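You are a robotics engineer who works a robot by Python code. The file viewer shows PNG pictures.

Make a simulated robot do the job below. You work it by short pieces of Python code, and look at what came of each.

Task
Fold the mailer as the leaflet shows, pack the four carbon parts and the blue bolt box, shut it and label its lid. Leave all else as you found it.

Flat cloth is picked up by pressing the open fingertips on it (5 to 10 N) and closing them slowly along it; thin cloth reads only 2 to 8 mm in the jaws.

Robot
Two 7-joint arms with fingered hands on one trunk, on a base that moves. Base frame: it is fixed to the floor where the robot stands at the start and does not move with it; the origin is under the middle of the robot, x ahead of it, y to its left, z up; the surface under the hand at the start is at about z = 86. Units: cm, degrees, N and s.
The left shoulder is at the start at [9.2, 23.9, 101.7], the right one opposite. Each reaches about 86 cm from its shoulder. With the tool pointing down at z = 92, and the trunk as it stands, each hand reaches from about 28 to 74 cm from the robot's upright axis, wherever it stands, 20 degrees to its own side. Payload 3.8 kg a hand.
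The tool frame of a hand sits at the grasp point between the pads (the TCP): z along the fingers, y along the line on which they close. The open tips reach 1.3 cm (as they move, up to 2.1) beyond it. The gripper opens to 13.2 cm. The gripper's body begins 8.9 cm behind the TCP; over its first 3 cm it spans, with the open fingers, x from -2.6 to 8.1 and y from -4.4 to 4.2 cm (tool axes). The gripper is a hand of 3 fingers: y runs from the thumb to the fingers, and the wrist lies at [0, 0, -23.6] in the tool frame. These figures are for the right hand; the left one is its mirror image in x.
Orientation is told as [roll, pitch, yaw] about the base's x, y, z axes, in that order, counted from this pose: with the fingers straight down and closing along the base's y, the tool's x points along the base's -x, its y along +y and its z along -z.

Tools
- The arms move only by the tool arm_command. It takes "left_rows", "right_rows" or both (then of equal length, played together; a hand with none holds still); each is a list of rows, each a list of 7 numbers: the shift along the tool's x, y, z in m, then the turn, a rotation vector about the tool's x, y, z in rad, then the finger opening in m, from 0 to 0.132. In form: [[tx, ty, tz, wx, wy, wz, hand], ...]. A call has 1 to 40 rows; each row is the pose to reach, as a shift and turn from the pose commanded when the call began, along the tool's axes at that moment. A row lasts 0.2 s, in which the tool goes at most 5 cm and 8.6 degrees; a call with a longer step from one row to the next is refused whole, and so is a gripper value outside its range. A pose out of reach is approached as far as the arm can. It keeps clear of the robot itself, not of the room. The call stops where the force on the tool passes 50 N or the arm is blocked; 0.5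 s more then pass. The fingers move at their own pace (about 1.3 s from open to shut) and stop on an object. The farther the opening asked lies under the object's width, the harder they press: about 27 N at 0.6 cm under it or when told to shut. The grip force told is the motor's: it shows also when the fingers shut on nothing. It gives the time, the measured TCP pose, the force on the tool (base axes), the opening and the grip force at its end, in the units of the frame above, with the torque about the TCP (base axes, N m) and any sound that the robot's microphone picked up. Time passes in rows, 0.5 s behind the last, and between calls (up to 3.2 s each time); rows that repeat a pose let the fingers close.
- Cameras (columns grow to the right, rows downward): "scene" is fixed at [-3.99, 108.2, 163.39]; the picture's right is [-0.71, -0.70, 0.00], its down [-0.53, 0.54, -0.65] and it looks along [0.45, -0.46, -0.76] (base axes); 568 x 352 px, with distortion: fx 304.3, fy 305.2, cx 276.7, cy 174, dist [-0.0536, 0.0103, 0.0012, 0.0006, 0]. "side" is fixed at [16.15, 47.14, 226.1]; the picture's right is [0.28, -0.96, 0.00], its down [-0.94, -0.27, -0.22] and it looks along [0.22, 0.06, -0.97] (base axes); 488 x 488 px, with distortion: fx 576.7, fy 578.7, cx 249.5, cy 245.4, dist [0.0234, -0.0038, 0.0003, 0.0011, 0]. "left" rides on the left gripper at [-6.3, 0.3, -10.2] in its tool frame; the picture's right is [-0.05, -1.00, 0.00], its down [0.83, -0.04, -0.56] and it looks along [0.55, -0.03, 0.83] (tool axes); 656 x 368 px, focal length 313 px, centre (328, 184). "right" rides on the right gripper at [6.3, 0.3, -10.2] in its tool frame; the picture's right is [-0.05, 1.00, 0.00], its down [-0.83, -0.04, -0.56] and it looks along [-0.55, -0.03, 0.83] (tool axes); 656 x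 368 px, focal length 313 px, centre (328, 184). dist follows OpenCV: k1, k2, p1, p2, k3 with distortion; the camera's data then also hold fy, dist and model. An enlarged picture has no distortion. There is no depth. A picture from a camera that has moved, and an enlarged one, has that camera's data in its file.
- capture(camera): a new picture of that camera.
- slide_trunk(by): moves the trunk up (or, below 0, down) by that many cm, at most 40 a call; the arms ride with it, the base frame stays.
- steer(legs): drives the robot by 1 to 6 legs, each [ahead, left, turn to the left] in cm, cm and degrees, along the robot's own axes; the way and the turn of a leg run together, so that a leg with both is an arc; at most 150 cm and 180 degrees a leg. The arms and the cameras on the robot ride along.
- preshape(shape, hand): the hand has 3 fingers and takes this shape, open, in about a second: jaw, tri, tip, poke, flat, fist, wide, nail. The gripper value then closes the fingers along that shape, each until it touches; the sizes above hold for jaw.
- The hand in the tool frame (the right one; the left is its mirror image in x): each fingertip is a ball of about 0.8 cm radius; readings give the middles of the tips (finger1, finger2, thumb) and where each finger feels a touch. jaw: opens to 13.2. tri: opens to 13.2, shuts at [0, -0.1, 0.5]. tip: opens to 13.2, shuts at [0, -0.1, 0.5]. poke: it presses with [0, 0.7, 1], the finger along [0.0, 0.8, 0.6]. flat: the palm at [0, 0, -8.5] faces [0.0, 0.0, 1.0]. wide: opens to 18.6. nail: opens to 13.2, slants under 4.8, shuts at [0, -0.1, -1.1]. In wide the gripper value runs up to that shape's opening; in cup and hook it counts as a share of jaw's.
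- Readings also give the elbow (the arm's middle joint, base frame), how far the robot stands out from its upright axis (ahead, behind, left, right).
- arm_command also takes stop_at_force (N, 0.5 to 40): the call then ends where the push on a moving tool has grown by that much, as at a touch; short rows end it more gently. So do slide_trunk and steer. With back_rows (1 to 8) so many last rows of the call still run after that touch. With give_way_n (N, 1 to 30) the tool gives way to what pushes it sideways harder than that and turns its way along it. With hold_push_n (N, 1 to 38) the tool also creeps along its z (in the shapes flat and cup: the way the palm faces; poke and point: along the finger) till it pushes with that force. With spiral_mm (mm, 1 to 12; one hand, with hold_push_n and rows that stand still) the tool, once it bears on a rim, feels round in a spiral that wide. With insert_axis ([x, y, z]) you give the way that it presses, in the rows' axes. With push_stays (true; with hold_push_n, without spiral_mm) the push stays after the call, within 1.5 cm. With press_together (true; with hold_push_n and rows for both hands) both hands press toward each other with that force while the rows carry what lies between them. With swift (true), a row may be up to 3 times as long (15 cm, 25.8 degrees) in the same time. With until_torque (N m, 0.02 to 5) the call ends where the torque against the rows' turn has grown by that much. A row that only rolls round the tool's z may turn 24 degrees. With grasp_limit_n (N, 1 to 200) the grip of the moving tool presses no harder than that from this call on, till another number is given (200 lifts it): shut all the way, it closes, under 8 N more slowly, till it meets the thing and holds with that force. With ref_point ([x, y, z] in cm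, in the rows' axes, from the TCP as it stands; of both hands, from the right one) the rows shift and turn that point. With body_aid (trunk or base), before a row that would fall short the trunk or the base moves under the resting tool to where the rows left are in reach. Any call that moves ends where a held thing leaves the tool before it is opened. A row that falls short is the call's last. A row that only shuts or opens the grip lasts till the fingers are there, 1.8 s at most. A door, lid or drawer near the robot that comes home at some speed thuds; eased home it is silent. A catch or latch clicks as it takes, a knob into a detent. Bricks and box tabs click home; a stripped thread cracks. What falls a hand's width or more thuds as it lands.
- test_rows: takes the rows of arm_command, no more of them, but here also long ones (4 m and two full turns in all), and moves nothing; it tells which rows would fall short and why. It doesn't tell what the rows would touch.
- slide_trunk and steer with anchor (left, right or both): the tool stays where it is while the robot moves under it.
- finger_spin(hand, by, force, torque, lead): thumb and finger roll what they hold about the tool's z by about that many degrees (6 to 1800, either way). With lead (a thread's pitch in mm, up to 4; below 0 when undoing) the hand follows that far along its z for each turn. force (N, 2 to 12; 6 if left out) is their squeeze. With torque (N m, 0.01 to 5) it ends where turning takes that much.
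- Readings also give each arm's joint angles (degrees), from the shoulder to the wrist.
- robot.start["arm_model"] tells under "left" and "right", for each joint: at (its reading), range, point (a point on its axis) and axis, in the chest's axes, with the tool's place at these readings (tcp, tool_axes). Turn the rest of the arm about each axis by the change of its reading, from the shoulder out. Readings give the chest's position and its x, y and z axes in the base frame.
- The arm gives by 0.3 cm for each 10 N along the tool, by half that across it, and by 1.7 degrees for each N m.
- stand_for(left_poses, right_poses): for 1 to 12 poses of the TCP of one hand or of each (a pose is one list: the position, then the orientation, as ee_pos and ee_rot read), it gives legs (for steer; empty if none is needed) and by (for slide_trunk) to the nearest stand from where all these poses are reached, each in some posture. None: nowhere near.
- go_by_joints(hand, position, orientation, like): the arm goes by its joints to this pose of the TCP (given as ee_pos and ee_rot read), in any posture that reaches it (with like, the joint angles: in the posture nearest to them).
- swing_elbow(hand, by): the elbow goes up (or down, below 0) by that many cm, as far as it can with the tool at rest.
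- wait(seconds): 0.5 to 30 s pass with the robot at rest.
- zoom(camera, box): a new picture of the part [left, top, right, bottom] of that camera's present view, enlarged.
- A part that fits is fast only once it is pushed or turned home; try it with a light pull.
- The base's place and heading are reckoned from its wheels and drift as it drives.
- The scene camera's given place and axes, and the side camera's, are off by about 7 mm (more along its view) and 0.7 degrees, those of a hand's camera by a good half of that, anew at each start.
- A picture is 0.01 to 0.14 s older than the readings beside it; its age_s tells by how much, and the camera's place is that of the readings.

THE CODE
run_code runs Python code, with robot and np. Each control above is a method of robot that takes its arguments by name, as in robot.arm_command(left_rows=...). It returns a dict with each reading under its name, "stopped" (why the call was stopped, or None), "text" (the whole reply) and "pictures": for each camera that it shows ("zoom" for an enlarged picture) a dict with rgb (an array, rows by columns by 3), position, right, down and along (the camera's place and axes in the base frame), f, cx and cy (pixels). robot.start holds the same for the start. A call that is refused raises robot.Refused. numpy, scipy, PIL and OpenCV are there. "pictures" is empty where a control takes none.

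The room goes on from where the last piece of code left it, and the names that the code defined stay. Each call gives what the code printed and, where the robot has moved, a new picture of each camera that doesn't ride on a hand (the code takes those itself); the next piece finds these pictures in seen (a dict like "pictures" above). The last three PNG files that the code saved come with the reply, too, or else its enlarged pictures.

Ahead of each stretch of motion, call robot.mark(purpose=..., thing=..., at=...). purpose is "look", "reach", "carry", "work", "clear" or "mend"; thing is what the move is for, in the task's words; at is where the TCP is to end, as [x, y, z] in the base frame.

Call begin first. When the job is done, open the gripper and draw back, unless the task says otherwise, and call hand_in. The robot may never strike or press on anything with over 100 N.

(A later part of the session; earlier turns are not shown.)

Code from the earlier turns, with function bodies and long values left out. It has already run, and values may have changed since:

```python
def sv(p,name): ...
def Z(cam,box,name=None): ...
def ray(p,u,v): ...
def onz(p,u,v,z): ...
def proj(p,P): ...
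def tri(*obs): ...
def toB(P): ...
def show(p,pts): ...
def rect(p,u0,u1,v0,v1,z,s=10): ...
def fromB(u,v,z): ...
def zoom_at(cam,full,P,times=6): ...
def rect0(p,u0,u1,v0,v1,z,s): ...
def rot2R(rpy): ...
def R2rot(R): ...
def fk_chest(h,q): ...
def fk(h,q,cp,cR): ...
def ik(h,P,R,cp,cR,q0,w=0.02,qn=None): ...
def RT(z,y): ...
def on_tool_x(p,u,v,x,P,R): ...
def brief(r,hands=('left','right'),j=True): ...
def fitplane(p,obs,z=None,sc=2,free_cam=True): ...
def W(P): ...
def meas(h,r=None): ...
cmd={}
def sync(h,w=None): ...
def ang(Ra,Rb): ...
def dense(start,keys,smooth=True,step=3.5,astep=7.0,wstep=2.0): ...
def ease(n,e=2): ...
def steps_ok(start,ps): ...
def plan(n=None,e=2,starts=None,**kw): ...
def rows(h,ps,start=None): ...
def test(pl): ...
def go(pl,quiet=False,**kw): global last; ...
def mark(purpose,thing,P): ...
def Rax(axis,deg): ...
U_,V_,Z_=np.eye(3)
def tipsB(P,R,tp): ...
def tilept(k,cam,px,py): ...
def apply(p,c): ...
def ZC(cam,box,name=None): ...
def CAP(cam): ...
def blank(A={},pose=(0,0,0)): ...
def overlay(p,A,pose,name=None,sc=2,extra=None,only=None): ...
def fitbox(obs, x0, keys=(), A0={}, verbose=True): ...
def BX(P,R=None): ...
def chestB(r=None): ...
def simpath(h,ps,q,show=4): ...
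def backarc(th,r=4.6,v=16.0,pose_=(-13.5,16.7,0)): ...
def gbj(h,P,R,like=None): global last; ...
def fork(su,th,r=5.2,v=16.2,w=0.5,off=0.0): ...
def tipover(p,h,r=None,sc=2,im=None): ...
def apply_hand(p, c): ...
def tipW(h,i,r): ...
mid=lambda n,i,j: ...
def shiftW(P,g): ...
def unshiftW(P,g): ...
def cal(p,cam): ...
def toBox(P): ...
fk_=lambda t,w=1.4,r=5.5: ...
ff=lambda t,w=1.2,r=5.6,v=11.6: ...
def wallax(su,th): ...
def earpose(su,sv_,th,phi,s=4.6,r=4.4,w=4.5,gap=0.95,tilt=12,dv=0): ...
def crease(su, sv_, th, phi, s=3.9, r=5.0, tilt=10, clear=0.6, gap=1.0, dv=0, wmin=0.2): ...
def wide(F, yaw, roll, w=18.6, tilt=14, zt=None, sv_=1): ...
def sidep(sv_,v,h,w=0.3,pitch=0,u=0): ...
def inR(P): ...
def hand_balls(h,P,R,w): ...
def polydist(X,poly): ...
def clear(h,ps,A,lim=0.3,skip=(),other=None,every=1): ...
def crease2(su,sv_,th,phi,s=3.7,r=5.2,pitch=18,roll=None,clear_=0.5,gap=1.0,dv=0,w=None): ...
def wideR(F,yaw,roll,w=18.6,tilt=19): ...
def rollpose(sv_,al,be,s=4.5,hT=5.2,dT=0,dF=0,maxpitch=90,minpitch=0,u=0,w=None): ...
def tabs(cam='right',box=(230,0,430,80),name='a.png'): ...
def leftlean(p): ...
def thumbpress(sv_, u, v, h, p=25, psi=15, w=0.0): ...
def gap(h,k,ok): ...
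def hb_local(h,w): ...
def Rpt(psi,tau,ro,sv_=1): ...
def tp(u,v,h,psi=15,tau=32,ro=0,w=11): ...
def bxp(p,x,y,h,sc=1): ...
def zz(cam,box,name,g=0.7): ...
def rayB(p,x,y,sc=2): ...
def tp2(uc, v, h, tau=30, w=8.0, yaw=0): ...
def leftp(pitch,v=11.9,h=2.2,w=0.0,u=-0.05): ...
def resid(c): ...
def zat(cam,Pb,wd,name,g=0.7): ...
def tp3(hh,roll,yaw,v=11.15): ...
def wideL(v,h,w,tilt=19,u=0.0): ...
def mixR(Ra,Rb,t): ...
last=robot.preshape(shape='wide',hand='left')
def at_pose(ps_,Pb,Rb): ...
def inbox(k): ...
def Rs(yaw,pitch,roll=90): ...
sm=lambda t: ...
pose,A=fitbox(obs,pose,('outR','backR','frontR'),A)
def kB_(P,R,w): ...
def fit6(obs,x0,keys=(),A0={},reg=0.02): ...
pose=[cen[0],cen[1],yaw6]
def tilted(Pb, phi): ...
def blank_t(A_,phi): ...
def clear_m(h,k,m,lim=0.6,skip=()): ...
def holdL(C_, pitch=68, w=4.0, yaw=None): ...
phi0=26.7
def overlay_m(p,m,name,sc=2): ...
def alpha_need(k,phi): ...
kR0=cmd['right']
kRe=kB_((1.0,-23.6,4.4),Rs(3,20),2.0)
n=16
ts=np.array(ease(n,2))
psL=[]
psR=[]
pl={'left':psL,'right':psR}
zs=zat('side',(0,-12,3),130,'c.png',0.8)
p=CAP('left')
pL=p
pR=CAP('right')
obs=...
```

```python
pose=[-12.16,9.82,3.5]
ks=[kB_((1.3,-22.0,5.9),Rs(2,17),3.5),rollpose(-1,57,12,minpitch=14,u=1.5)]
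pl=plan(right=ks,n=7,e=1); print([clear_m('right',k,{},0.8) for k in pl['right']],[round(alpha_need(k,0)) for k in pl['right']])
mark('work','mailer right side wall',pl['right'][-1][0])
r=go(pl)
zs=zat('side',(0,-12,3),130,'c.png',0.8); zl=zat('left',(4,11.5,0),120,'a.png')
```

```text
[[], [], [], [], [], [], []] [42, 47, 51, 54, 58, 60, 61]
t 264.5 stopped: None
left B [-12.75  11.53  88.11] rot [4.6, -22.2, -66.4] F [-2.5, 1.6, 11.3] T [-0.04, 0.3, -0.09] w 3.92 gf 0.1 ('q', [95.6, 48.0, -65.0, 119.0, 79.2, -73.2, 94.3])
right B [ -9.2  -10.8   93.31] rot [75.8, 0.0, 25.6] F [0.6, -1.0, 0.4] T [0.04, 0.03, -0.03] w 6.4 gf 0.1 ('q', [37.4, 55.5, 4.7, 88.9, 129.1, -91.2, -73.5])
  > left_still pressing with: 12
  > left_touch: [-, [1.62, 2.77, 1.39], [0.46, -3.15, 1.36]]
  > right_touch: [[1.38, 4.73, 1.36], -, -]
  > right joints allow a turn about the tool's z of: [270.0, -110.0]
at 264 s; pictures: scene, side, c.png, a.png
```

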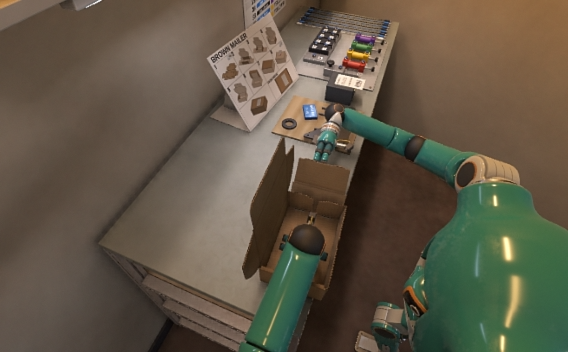

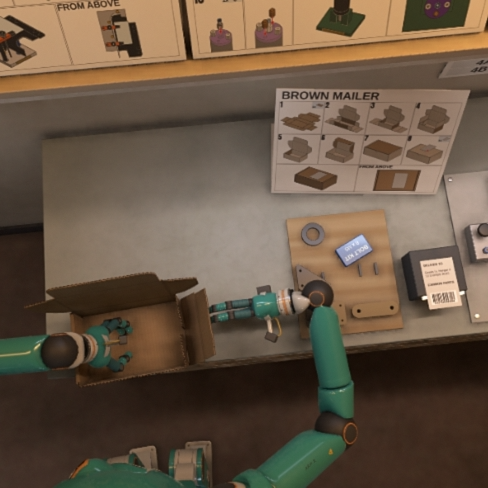

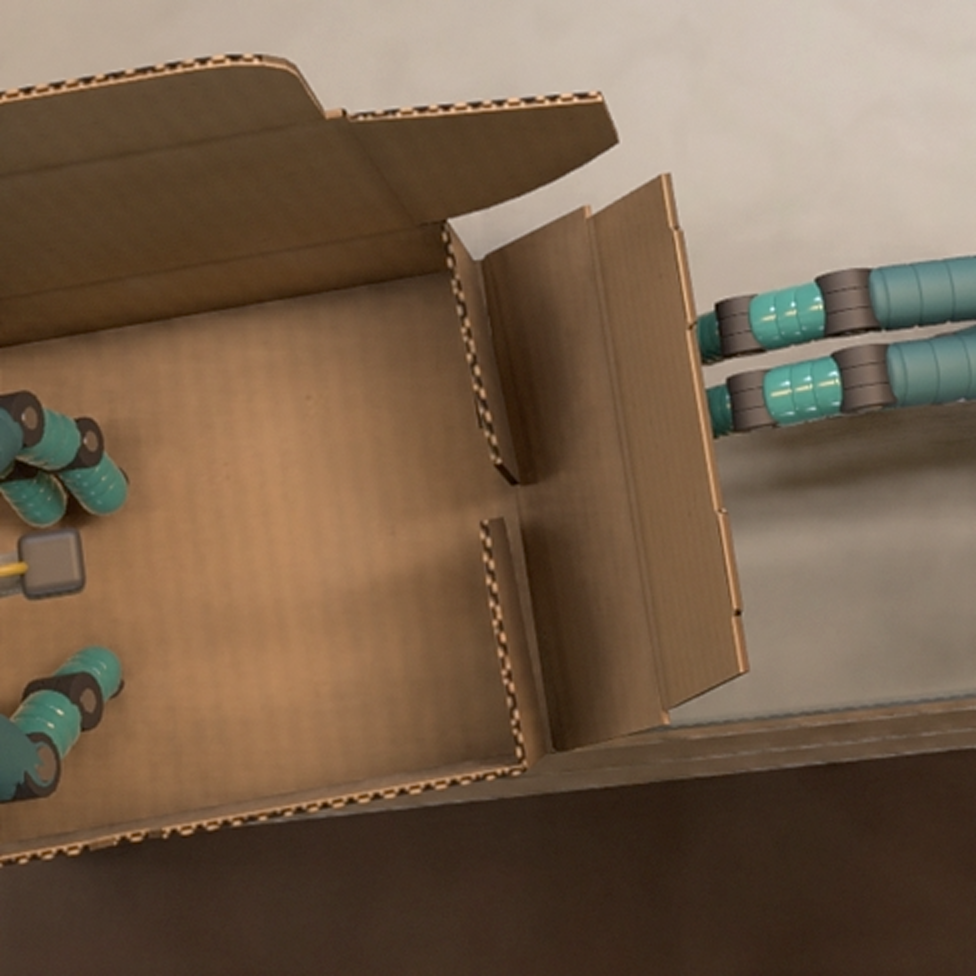

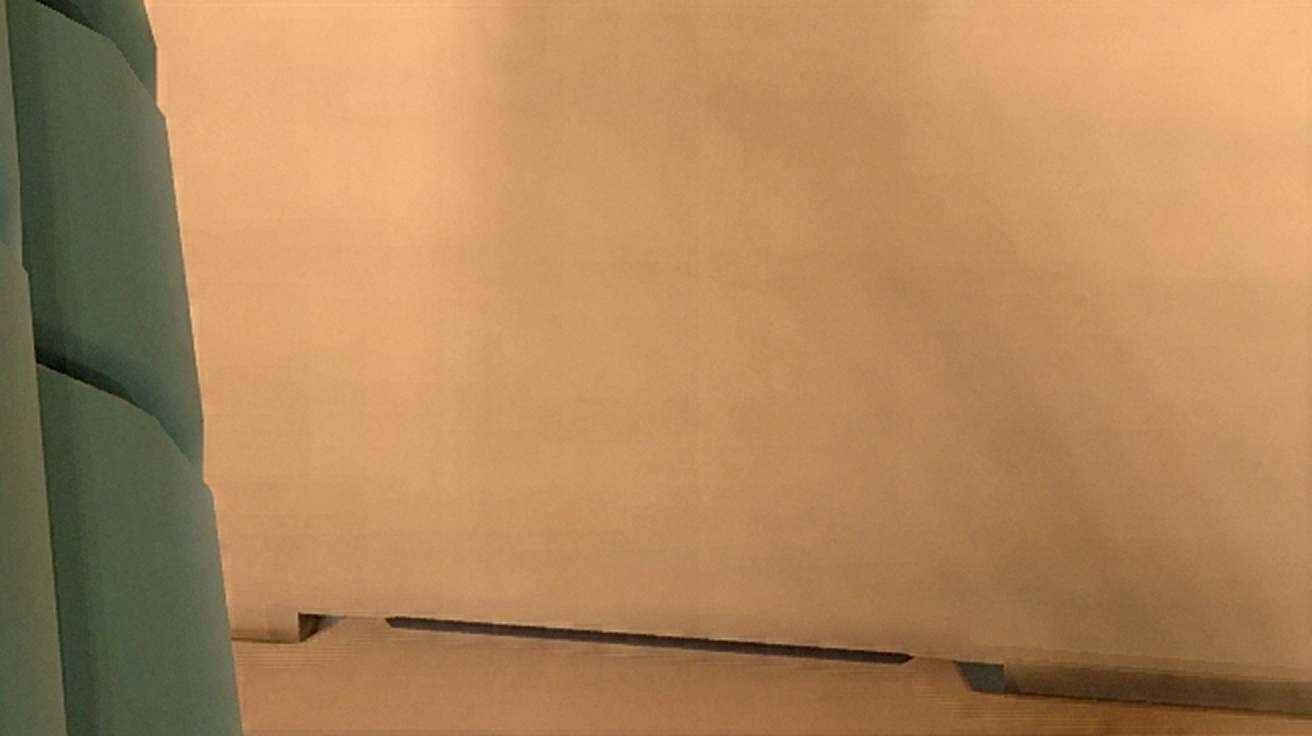

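```python
obs=[(zs,'outR',1,587,207,2),(zs,'outR',2,668,724,2),(zs,'outR',3,550,750,2),(zs,'outR',0,486,260,2),(zs,'inR',1,667,175,2),(zs,'inR',2,746,672,2),(zs,'front',2,521,769,2),(zs,'back',2,444,222,2),(zs,'backR',3,497,463,2),(zs,'frontR',3,485,521,2),(zs,'wingR',5,601,97,2),(zs,'wingR',4,618,141,2)]
x6=fit6(obs,pose,('outR','inR','backR','frontR','front','back'),dict(A,outR=56,inR=17),reg=1.0)
seq=[(68,14),(79,14),(88,16),(90,28),(90,45),(90,65),(90,85),(90,108),(90,130),(90,145),(90,160),(90,170)]
ks=[rollpose(-1,a,b,minpitch=13,u=1.5) for a,b in seq]
pl=plan(right=ks,step=2.5); print(len(pl['right']))
kLc=[*meas('left'),4.0]
for (a,b),k in zip(seq,ks): 
    print(a,b,gap('right',k,kLc),clear_m('right',k,{n:p for n,p in blank(dict(A,outR=a,inR=b,backR=90),pose).items() if not n.startswith('slot')},0.5,skip=()))
test(pl); q=simpath('right',pl['right'],np.array(last['right_joint angles']))
def tiltR(t,h,u=1.5,v=11.95,lean=0,w=0.0):
    R=Rax(V_,-t)@Rax(U_,-lean)@RT((0,0,-1),(0,1,0)); return [*BX((u,-v,h),R),w]
print(ang(tiltR(0,3.7)[1],rollpose(-1,90,180)[1]),tiltR(45,3)[1][:,2])
q=simpath('right',[tiltR(t,3.7) for t in (0,15,30,45)],q,1)
```

```text
pose [-12.22   9.66   3.75] about u 0.01 about v 0.02 dz -0.0 {'outR': 58.5, 'inR': 10.8, 'backR': 86.7, 'frontR': 91.1, 'front': 84.6, 'back': 87.4} res cm [0.06 0.05 0.16 0.1  0.03 0.06 0.02 0.13 0.04 0.01 0.09 0.01]
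17
68 14 (np.float64(14.2), 'f1tip', 'cam') ['inR/f1tip 0.1']
79 14 (np.float64(11.72), 'f1tip', 'cam') ['inR/f1tip 0.1']
88 16 (np.float64(9.53), 'f1tip', 'cam') ['inR/f1tip 0.0']
90 28 (np.float64(8.14), 'f1tip', 'cam') ['backR/thtip 0.3', 'outR/thtip 0.0', 'inR/f1tip -0.0']
90 45 (np.float64(7.02), 'f1tip', 'cam') ['backR/thtip 0.3', 'outR/thtip -0.0', 'inR/f2tip -0.0']
90 65 (np.float64(6.32), 'f1tip', 'cam') ['backR/thtip 0.3', 'outR/thtip -0.0', 'inR/f1tip -0.1']
90 85 (np.float64(5.64), 'f1dip', 'cam') ['backR/thtip 0.3', 'outR/thtip -0.0', 'inR/f2tip -0.1']
90 108 (np.float64(4.38), 'f1pip', 'cam') ['backR/thtip 0.2', 'outR/thtip -0.1', 'inR/f1tip -0.1']
90 130 (np.float64(4.02), 'f1pip', 'cam') ['backR/thtip 0.2', 'outR/thtip -0.1', 'inR/f1tip -0.1']
90 145 (np.float64(4.55), 'f1pip+', 'cam') ['backR/thtip 0.2', 'outR/thtip -0.1', 'inR/f1tip -0.1']
90 160 (np.float64(4.98), 'palm', 'cam') ['backR/thtip 0.2', 'outR/thtip -0.1', 'inR/f2tip -0.1']
90 170 (np.float64(5.29), 'palm', 'cam') ['backR/thtip 0.2', 'outR/thtip -0.1', 'inR/f1tip -0.1']
17 rows: every row is in reach
right fingertips at the last pose, as now bent (base frame): [[21.7, 69.8, 89.7], [24.1, 70.2, 89.7], [26.4, 62.6, 89.8]]
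0 [ -9.4 -10.1  93.8] [ 37.  56.   4.  91. 130. -89. -73.] 0.0 elbow [-37. -35.  93.]
4 [-9.9 -2.4 95.3] [ 42.  55.  -2. 104. 122. -80. -61.] 0.0 elbow [-35. -34.  93.]
8 [-10.   -0.9  94.2] [ 63.  74. -28. 113. 114. -73. -46.] 0.0 elbow [-31. -36. 105.]
12 [-10.   -0.5  92.6] [103.  75. -70. 116. 105. -76. -30.] 0.0 elbow [-25. -32. 116.]
16 [-10.   -1.7  90.2] [114.  68. -85. 116.  99. -80. -22.] 0.0 elbow [-22. -29. 118.]
3.508354649267438e-15 [ 0.71  0.04 -0.71]
0 [-9.9 -2.  90. ] [113.  68. -85. 116.  99. -80. -22.] 0.0 elbow [-22. -29. 118.]
1 [-9.9 -2.  90. ] [111.  73. -82. 130.  81. -77. -10.] 0.0 elbow [-24. -31. 118.]
2 [-9.9 -2.  90. ] [106.  74. -82. 141.  60. -78.   3.] 0.0 elbow [-25. -32. 116.]
3 [-9.9 -2.  90. ] [  47.   30.  -20.  144.   14. -115.  -47.] 1.86 elbow [-32. -22.  85.]
at 264 s; pictures: scene, side
```

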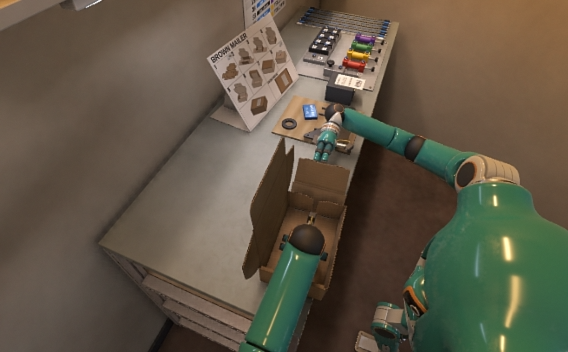

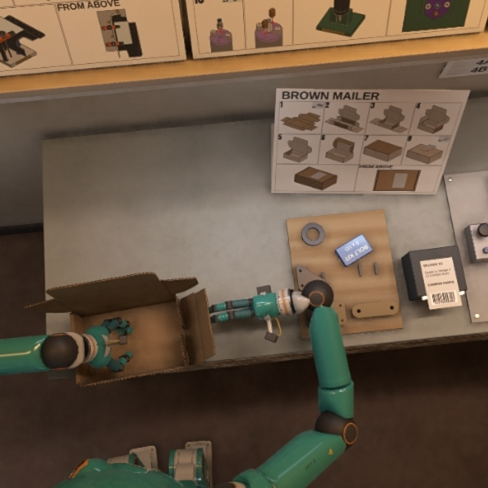

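```python
pose=[-12.2,9.75,3.7]
us=[1.0,0.3,-0.3]+[-0.5]*9
ks=[rollpose(-1,a,b,s=4.5+0.4*max(0,(b-90)/80),minpitch=13,maxpitch=76,u=u) for (a,b),u in zip(seq,us)]
pl=plan(right=ks,n=22)
for (a,b),k in list(zip(seq,ks))[6:]: print(a,b,toBox(k[0]).round(1),round(k[2],1),clear_m('right',k,{n:p for n,p in blank(dict(A,outR=a,inR=b,backR=90),pose).items() if not n.startswith('slot')},0.2))
mark('work','mailer right inner wall',pl['right'][-1][0])
r=go(pl,grasp_limit_n=14); print(r['right_fingertips'])
P,R=meas('right'); print([toBox(P+R@np.array(t)) for t in last['right_fingertips']])
A.update(outR=90,inR=170,backR=90,frontR=90,front=84.5,back=87.5)
zs=zat('side',(0,-8,3),130,'c.png',0.8); overlay(zs,A,pose,'c.png'); zc=zat('scene',(0,-11,3),70,'b.png',0.7)
p=CAP('right'); overlay(p,A,pose,'r.png')
```

```text
90 85 [ -0.5 -10.6   7.7] 5.6 ['outR/thtip -0.0', 'inR/f1tip -0.1']
90 108 [ -0.5 -10.3   6.8] 4.9 ['outR/thtip -0.1', 'inR/f1tip -0.1']
90 130 [ -0.5 -10.5   5.4] 4.2 ['outR/thtip -0.1', 'inR/f1tip -0.1']
90 145 [ -0.5 -10.8   4.3] 3.5 ['outR/thtip -0.1', 'inR/f1tip -0.1']
90 160 [ -0.5 -11.3   3.5] 2.5 ['outR/thtip -0.1', 'inR/f2tip -0.1']
90 170 [ -0.5 -11.7   3.1] 1.7 ['outR/thtip -0.1', 'inR/f2tip -0.1']
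t 269.4 stopped: None
left B [-12.71  11.37  88.08] rot [4.5, -22.4, -66.3] F [-0.6, 1.5, 12.6] T [-0.07, 0.3, -0.08] w 3.85 gf 0.1 ('q', [95.7, 48.0, -64.8, 118.9, 79.3, -73.3, 94.2])
right B [-11.93  -1.88  89.46] rot [13.9, 0.0, 25.9] F [-1.7, 1.8, 0.5] T [0.05, 0.01, 0.03] w 3.35 gf 9.7 ('q', [72.1, 62.8, -33.9, 119.9, 90.2, -96.8, -26.3])
  > left_still pressing with: 12
  > left_touch: [-, [1.56, 2.6, 1.47], [0.53, -3.17, 1.39]]
  > right_touch: [[1.16, 1.69, 0.51], [-1.15, 1.69, 0.5], -]
  > right joints allow a turn about the tool's z of: [200.0, -140.0]
[[1.2, 2.43, 0.39], [-1.18, 2.43, 0.36], [-0.04, -2.11, 0.18]]
[array([-1.68, -9.17,  3.42]), array([ 0.7 , -9.18,  3.44]), array([ -0.44, -13.63,   2.53])]
at 270 s; pictures: scene, side, c.png, b.png, r.png
```

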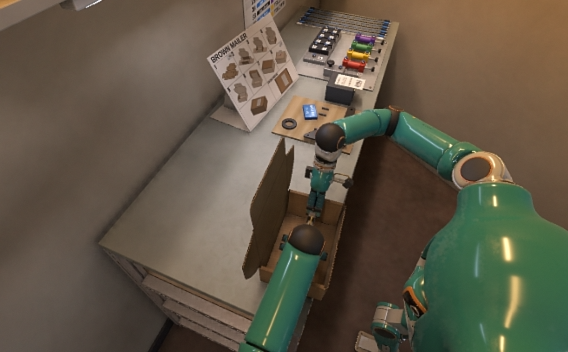

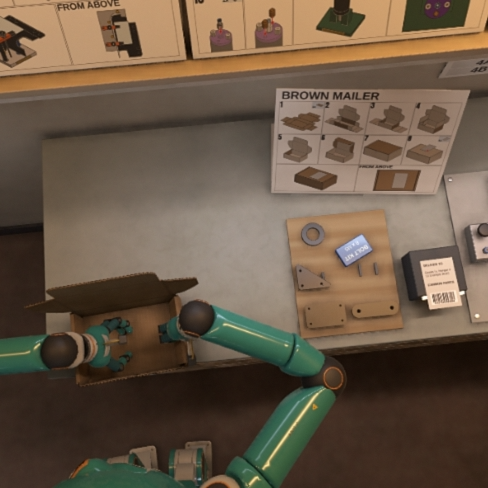

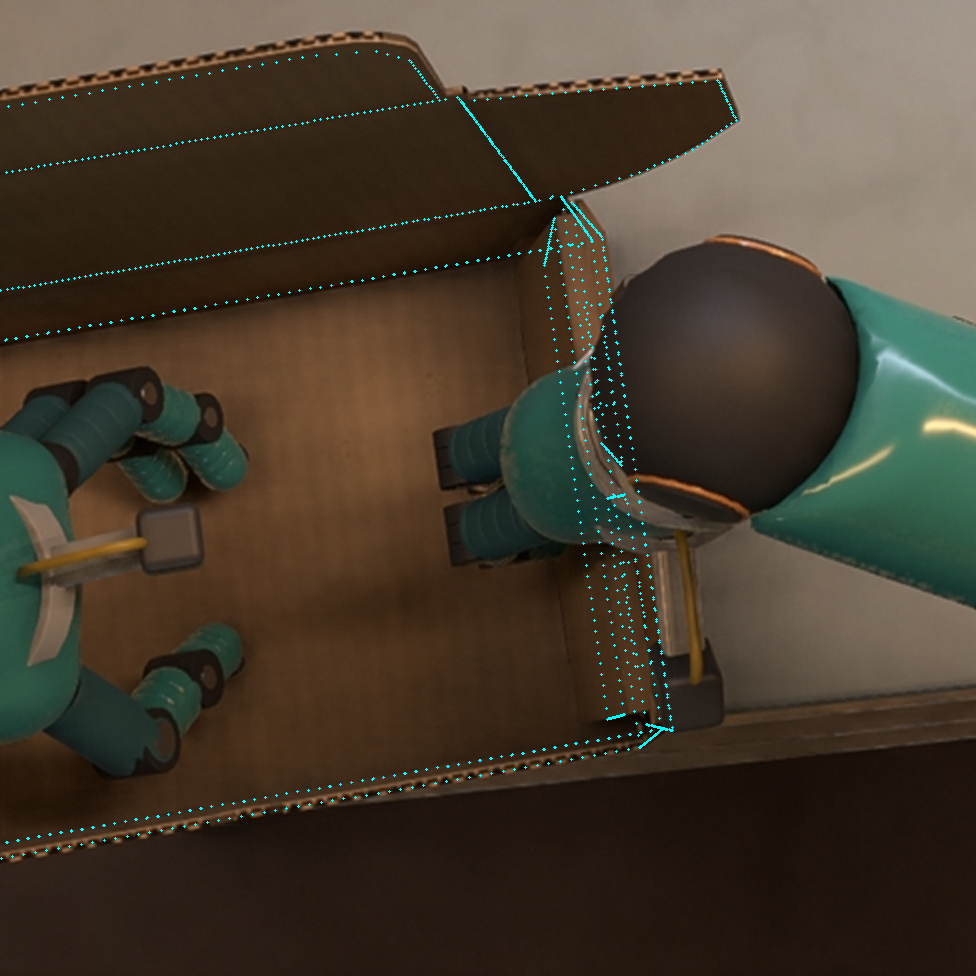

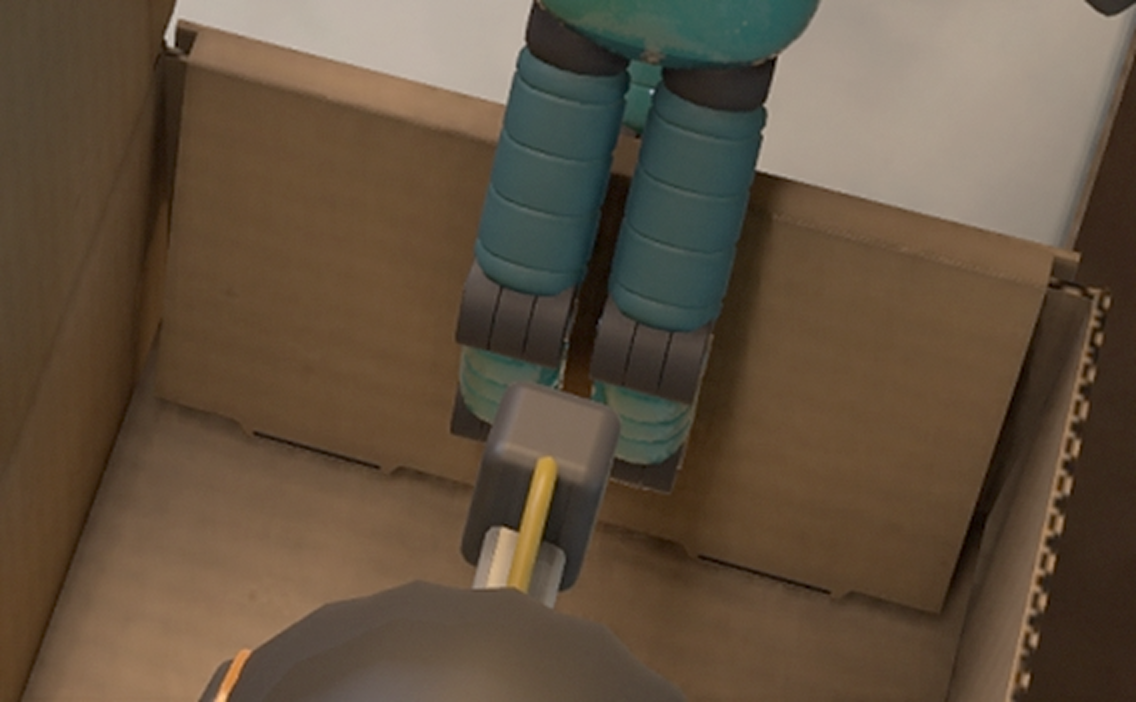

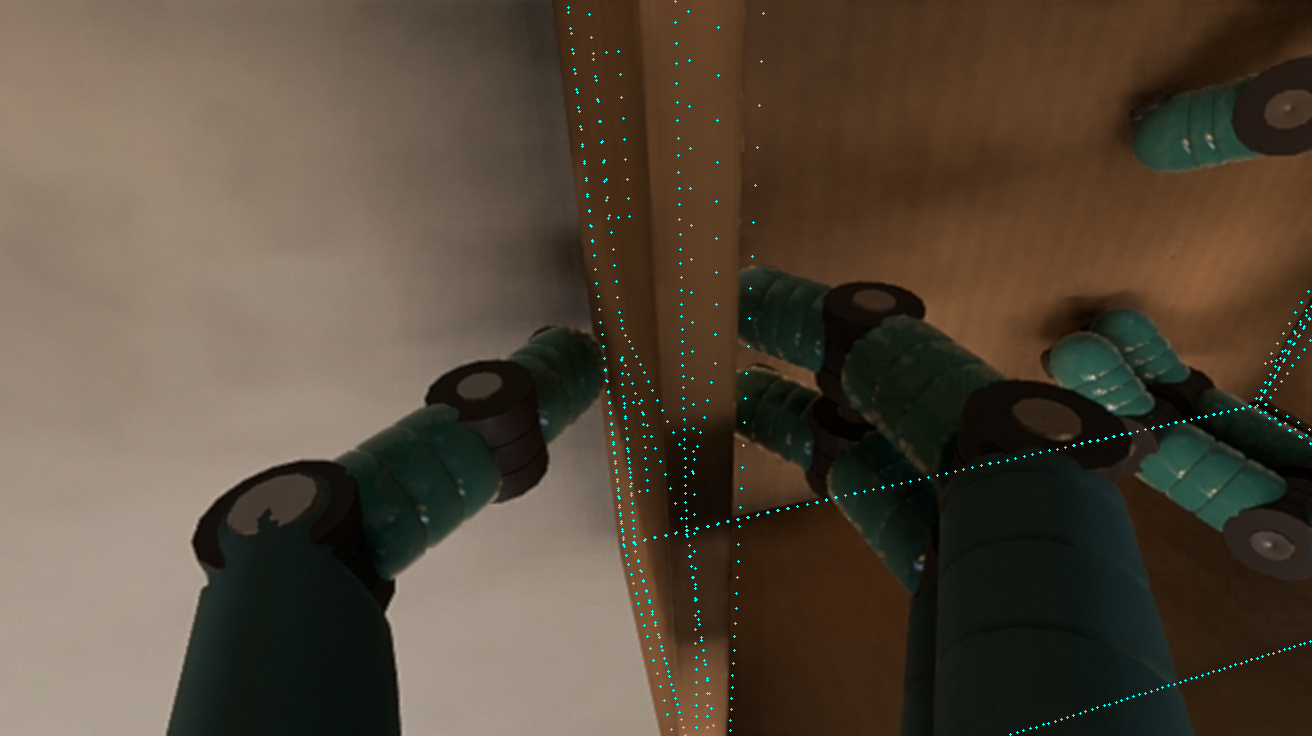

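```python
def rightp(pitch,v=11.95,h=2.8,w=0.0,u=-0.5):
    R=sidep(-1,12,3,0,pitch)[1]; return [BX((u,-v,h))-R@np.array([0,-0.05,0.3]),R,w]
print(toBox(cmd['right'][0]+cmd['right'][1]@np.array([0,-.05,.3])))
ps=[rightp(76,v,2.75,w) for v,w in ((11.65,1.2),(11.8,0.6),(11.95,0),(12.0,0),(12.0,0))]
r=go({'right':ps},grasp_limit_n=16); print(r['right_fingertips'])
P,R=meas('right'); print([toBox(P+R@np.array(t)) for t in last['right_fingertips']])
zc=zat('scene',(0,-11,3),70,'b.png',0.7)
```

```text
[ -0.5  -11.66   2.82]
t 271.1 stopped: None
left B [-12.65  11.41  87.96] rot [4.7, -22.5, -66.3] F [0.4, 0.2, 12.4] T [-0.17, 0.37, -0.04] w 3.98 gf 0.1 ('q', [95.7, 47.8, -64.8, 118.9, 79.0, -73.2, 94.4])
right B [-11.82  -2.07  89.43] rot [14.0, 0.0, 26.0] F [-2.4, 4.0, 1.8] T [0.07, 0.03, 0.0] w 2.22 gf 16.0 ('q', [71.8, 63.2, -33.7, 119.8, 90.3, -96.7, -26.8])
  > left_still pressing with: 12
  > left_touch: [-, -, [0.49, -3.21, 1.4]]
  > right_touch: [[1.11, 1.29, 0.5], [-1.19, 1.32, 0.47], [-0.04, -0.95, 0.41]]
  > right joints allow a turn about the tool's z of: [200.0, -140.0]
[[1.1, 1.92, 0.52], [-1.23, 1.92, 0.56], [-0.01, -1.51, 0.26]]
[array([-1.49, -9.84,  3.14]), array([ 0.84, -9.82,  3.1 ]), array([ -0.38, -13.23,   2.56])]
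at 271 s; pictures: scene, side, b.png
```

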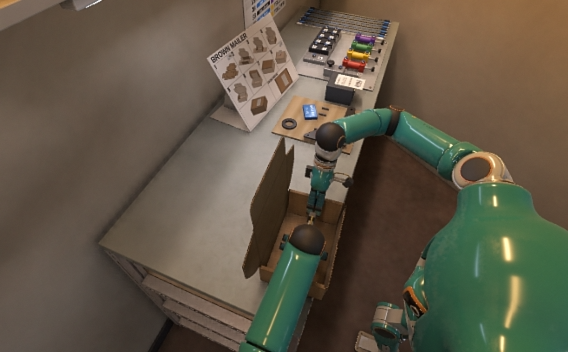

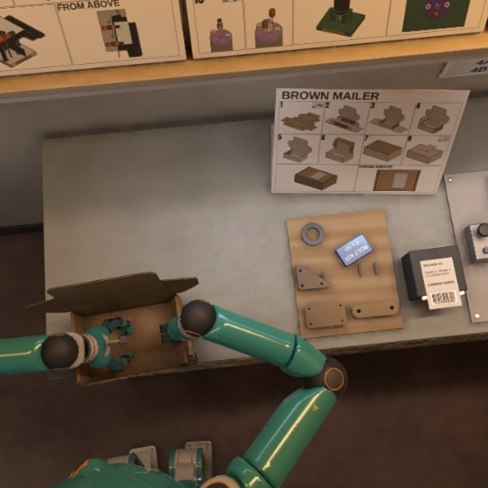

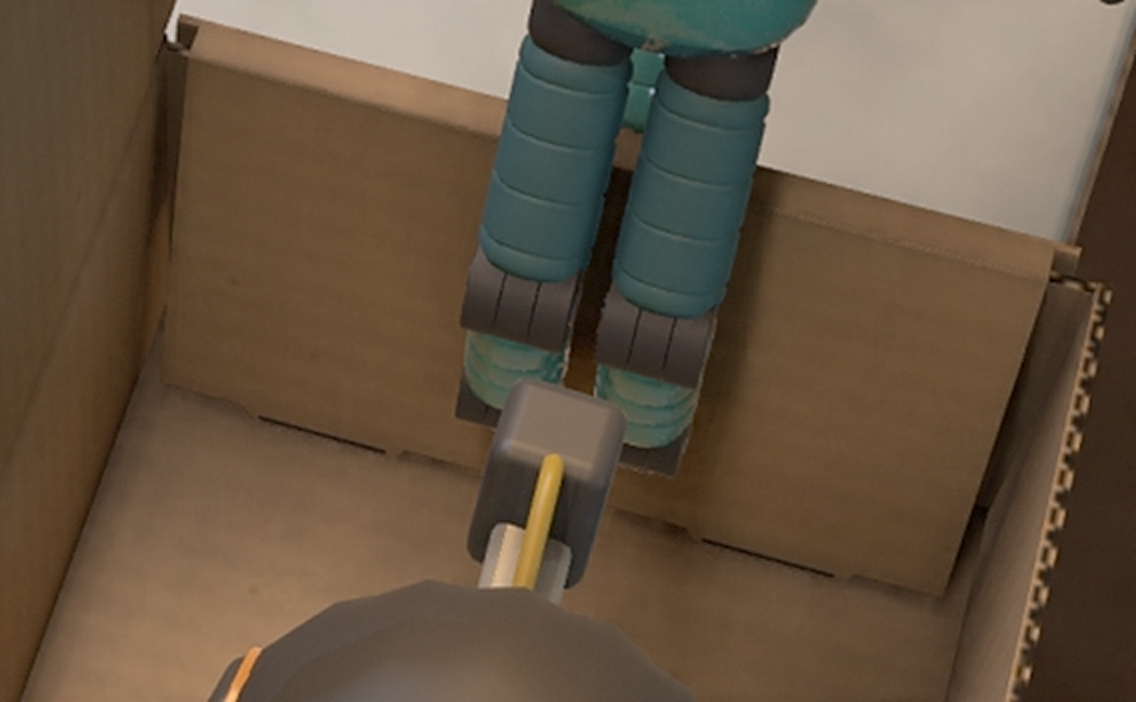

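```python
r=go({'right':[rightp(76,12.0,2.7,0)]*5},grasp_limit_n=30); print(r['right_fingertips'])
P,R=meas('right'); print([toBox(P+R@np.array(t)) for t in last['right_fingertips']])
zc=zat('scene',(0,-11,3),70,'b.png',0.7)
```

```text
t 272.5 stopped: None
left B [-12.61  11.41  87.95] rot [4.4, -22.3, -66.3] F [-0.8, 2.1, 13.7] T [0.0, 0.17, 0.02] w 3.99 gf 0.1 ('q', [95.7, 47.9, -64.8, 118.9, 79.2, -73.2, 94.3])
right B [-11.81  -2.4   89.34] rot [13.9, -0.1, 25.9] F [1.4, -1.4, 0.6] T [-0.04, -0.03, -0.01] w 1.51 gf 27.2 ('q', [71.3, 63.5, -33.5, 119.9, 90.1, -96.5, -27.1])
  > left_mean force: [-0.32, 1.46, 13.25]
  > left_still pressing with: 12
  > left_touch: [-, [1.55, 2.69, 1.36], [0.47, -3.35, 1.39]]
  > right_mean force: [0.02, 0.05, 1.51]
  > right_touch: [[1.2, 0.49, 0.23], [-1.17, 0.49, 0.19], [0.0, -0.46, 0.33]]
  > right joints allow a turn about the tool's z of: [200.0, -140.0]
[[1.16, 1.03, 0.25], [-1.22, 0.99, 0.28], [0.01, -1.18, 0.19]]
[array([ -1.55, -11.09,   3.09]), array([  0.83, -11.13,   3.06]), array([ -0.4 , -13.25,   2.62])]
at 272 s; pictures: scene, side, b.png
```

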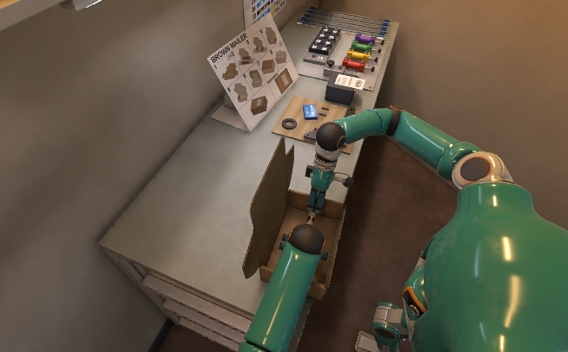

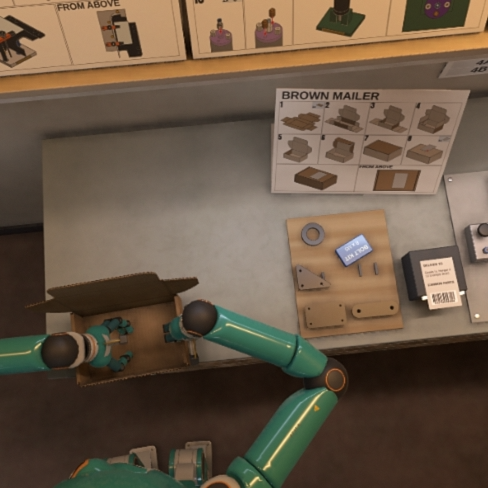

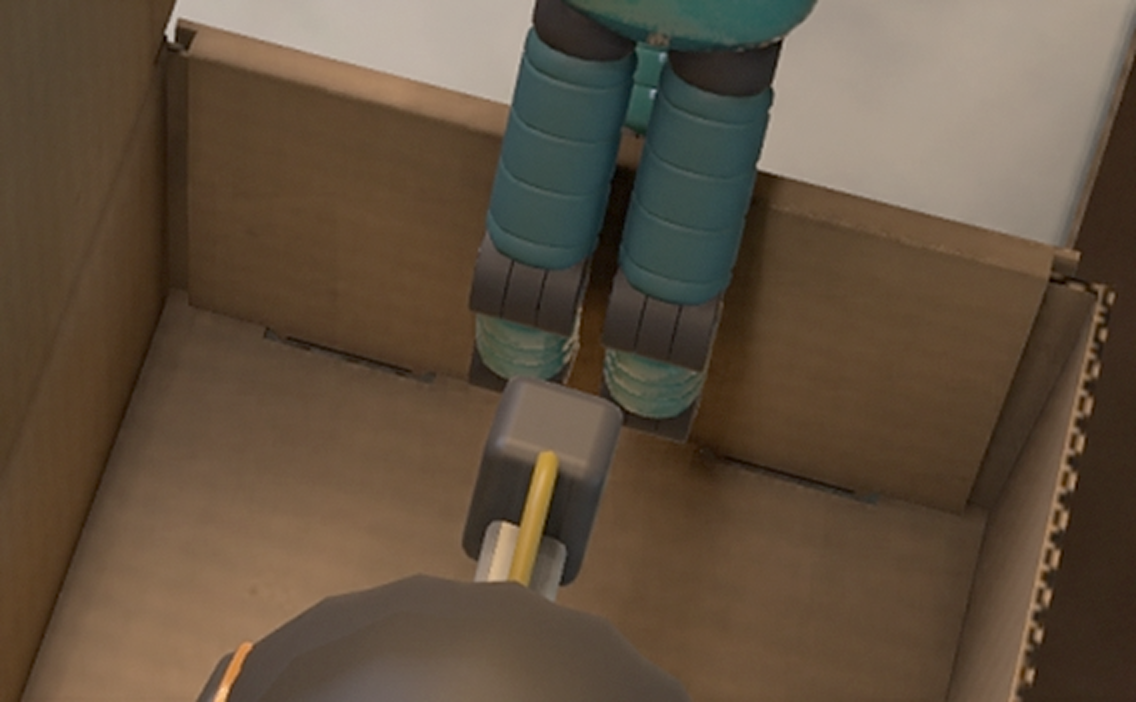

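```python
pose=[-12.2,9.6,3.7]; A.update(inR=180)
def combo(u,v,h,w,roll,tilt=25,yaw=0):
    t=np.radians(tilt); R=Rax(Z_,yaw)@Rax(V_,-roll)@RT((0,-np.cos(t),-np.sin(t)),(1,0,0))
    P,R=BX((u,-v,h),R); return [P-R@np.array([1.2,w/2+0.8,0.48]),R,w]
mA={n:p for n,p in blank(A,pose).items() if not n.startswith('slot')}
kRc=[*meas('right'),0.6]
def tipsB(h,k): return {b[0]:toBox(b[1]).round(1) for b in hand_balls(h,*k) if b[0] in('f1tip','f2tip','thtip','thdip','thpip')}
for w,roll,yaw in ((12.2,14,0),(12.6,14,-3),(13.6,13,-3)):
    k=combo(4.9,11.3,8.7,w,roll,25,yaw); print(tipsB('left',k),gap('left',k,kRc),clear_m('left',k,mA,0.5))
kHov=combo(4.9,11.0,9.7,14.6,13,25,-3); print(tipsB('left',kHov),gap('left',kHov,kRc),clear_m('left',kHov,mA,0.5))
sync('left',4.0); PL,RL,_=cmd['left']
kL=[(PL+Z_*3.0,RL,4.0),(BX((-0.8,1.5,9.5)),mixR(RL,combo(4,5,10,9,3)[1],0.35),5.5),combo(3.8,4.0,10.6,12.5,4,33),combo(4.4,8.5,10.2,14.6,10,27,-2),kHov]
pl=plan(left=kL)
for i,k in enumerate(pl['left']): 
    print(i,gap('left',k,kRc),clear_m('left',k,mA,0.6))
test(pl)
```

```text
{'f1tip': array([  4.4, -12.3,  10.8]), 'f2tip': array([  4.9, -11.3,   8.7]), 'thtip': array([ -8.8, -11.8,   6.4]), 'thdip': array([-8.8, -9.5,  7.5]), 'thpip': array([-8.3, -6.7,  9. ])} (np.float64(1.23), 'f1dip', 'f2pip+') ['backR/f2tip 0.4', 'front/thdip -0.9', 'frontR/thtip -0.7', 'outR/thtip -0.1', 'inR/f2tip 0.0']
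{'f1tip': array([  4.3, -12.3,  10.8]), 'f2tip': array([  4.9, -11.3,   8.7]), 'thtip': array([ -9.1, -11.1,   6.3]), 'thdip': array([-9. , -8.8,  7.4]), 'thpip': array([-8.2, -6. ,  8.9])} (np.float64(1.26), 'f1dip', 'f2pip+') ['backR/f2tip 0.4', 'front/thdip -0.7', 'frontR/thtip 0.1', 'outR/f2tip 0.4', 'inR/f2tip 0.0']
{'f1tip': array([  4.4, -12.2,  10.9]), 'f2tip': array([  4.9, -11.2,   8.7]), 'thtip': array([-10.2, -10.9,   6.4]), 'thdip': array([-9.9, -8.6,  7.5]), 'thpip': array([-8.9, -5.9,  9.1])} (np.float64(1.24), 'f1dip', 'f2pip+') ['backR/f2tip 0.5', 'front/thdip+ -0.1', 'outR/f2tip 0.5', 'inR/f2tip 0.1']
{'f1tip': array([  4.3, -11.7,  12. ]), 'f2tip': array([  4.9, -10.7,   9.8]), 'thtip': array([-11.1, -10.4,   7.2]), 'thdip': array([-10.9,  -8.1,   8.4]), 'thpip': array([-9.7, -5.3, 10. ])} (np.float64(1.39), 'f1tip+', 'f2pip+') []
0 (np.float64(8.33), 'cam', 'palm') []
1 (np.float64(8.3), 'f1tip', 'f2pip') []
2 (np.float64(7.73), 'f1tip', 'f2pip') []
3 (np.float64(7.66), 'f1tip', 'f2pip') []
4 (np.float64(7.42), 'f1tip', 'f2pip') []
5 (np.float64(6.5), 'f1tip', 'f2pip') []
6 (np.float64(5.27), 'f1tip', 'f2pip') []
7 (np.float64(4.07), 'f2tip', 'f2pip') []
8 (np.float64(2.22), 'f1tip', 'f2pip+') []
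9 (np.float64(1.48), 'f1tip', 'f2pip+') []
10 (np.float64(1.39), 'f1tip+', 'f2pip+') []
11 rows: every row is in reach
left fingertips at the last pose, as now bent (base frame): [[22.7, 64.9, 96.3], [22.7, 66.0, 94.2], [17.6, 63.4, 94.0]]
at 272 s; pictures: scene, side
```

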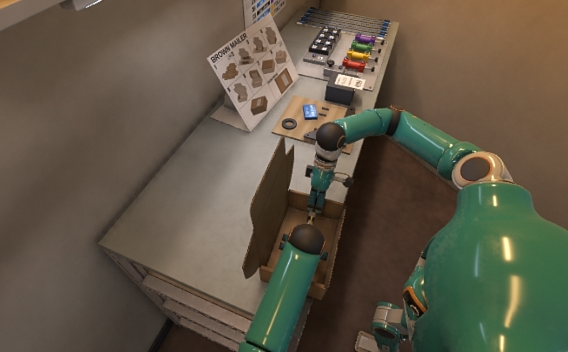

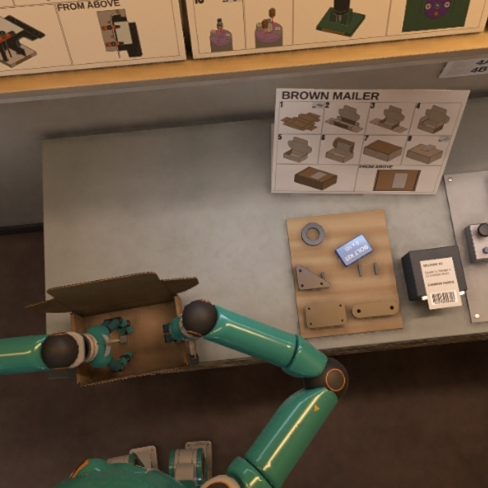

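```python
mU={'front':blank(dict(A,front=90),pose)['front']}
for w in (12.4,12.8,13.2,13.6,14):
    k=combo(5.1,11.3,8.7,w,18,25,-4); print(w,clear_m('left',k,mU,3,skip=('table',)),tipsB('left',k)['thtip'],gap('left',k,kRc))
kHov=combo(5.1,11.0,9.7,15.0,17,25,-4); print(gap('left',kHov,kRc),clear_m('left',kHov,mA,0.6))
kL=kL[:3]+[combo(4.5,8.5,10.2,15.0,11,27,-2),kHov]
pl=plan(left=kL,n=13); print([clear_m('left',k,mA,0.6) for k in pl['left']])
r=go({'right':[cmd['right']]},quiet=True,grasp_limit_n=7)
mark('reach','top of the mailer right wall',kHov[0])
r=go(pl); print(r['left_fingertips'],r['right_fingertips'])
print(meas('left')[0]-cmd['left'][0]); sync('left',15.0)
p=CAP('left'); overlay(p,A,pose,'l.png'); z1=zat('left',(4,-11.7,4),150,'a.png'); z2=zat('left',(-5.5,-11.7,4),150,'b.png')
```

```text
12.4 ['front/thpip -1.0'] [ -8.6 -10.9   5.4] (np.float64(1.31), 'f1dip', 'f2pip+')
12.8 ['front/thpip -1.0'] [ -8.9 -10.8   5.3] (np.float64(1.26), 'f1dip', 'f2pip+')
13.2 ['front/thpip -0.8'] [ -9.3 -10.8   5.2] (np.float64(1.2), 'f1dip', 'f2pip+')
13.6 ['front/thpip -0.5'] [ -9.7 -10.7   5.1] (np.float64(1.22), 'f1dip', 'f2pip+')
14 ['front/thpip -0.2'] [-10.1 -10.6   5. ] (np.float64(1.25), 'f1dip', 'f2pip+')
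(np.float64(1.42), 'f1tip+', 'f2pip+') ['front/thpip 0.3']
[[], [], [], [], [], [], [], [], [], [], [], [], ['front/thpip 0.3']]
t 276.3 stopped: None
left B [-14.95  -0.89  94.33] rot [36.5, -59.8, -100.6] F [-2.6, -0.2, 2.3] T [0.08, 0.21, 0.05] w 14.87 gf 0.1 ('q', [78.5, 41.2, -57.4, 122.9, 56.3, -38.7, 86.1])
right B [-11.96  -2.28  89.34] rot [13.9, -0.2, 25.9] F [1.2, -0.5, 2.0] T [0.04, 0.01, 0.0] w 1.1 gf 7.2 ('q', [71.4, 63.4, -33.5, 119.8, 90.1, -96.5, -27.1])
  > left_touch: [-, -, [0.8, -5.6, -4.8]]
  > right_touch: [[1.23, 0.54, 0.29], [-1.18, 0.55, 0.33], [-0.01, -0.43, 0.44]]
  > left joints allow a turn about the tool's z of: [360.0, -130.0]
[[-1.25, 8.27, 0.08], [1.19, 8.31, 0.01], [0.02, -8.63, -0.21]] [[1.18, 1.26, 0.51], [-1.21, 1.11, 0.42], [0.05, -1.08, 0.2]]
[-0.23  0.18 -0.43]
at 276 s; pictures: scene, side, l.png, a.png, b.png
```

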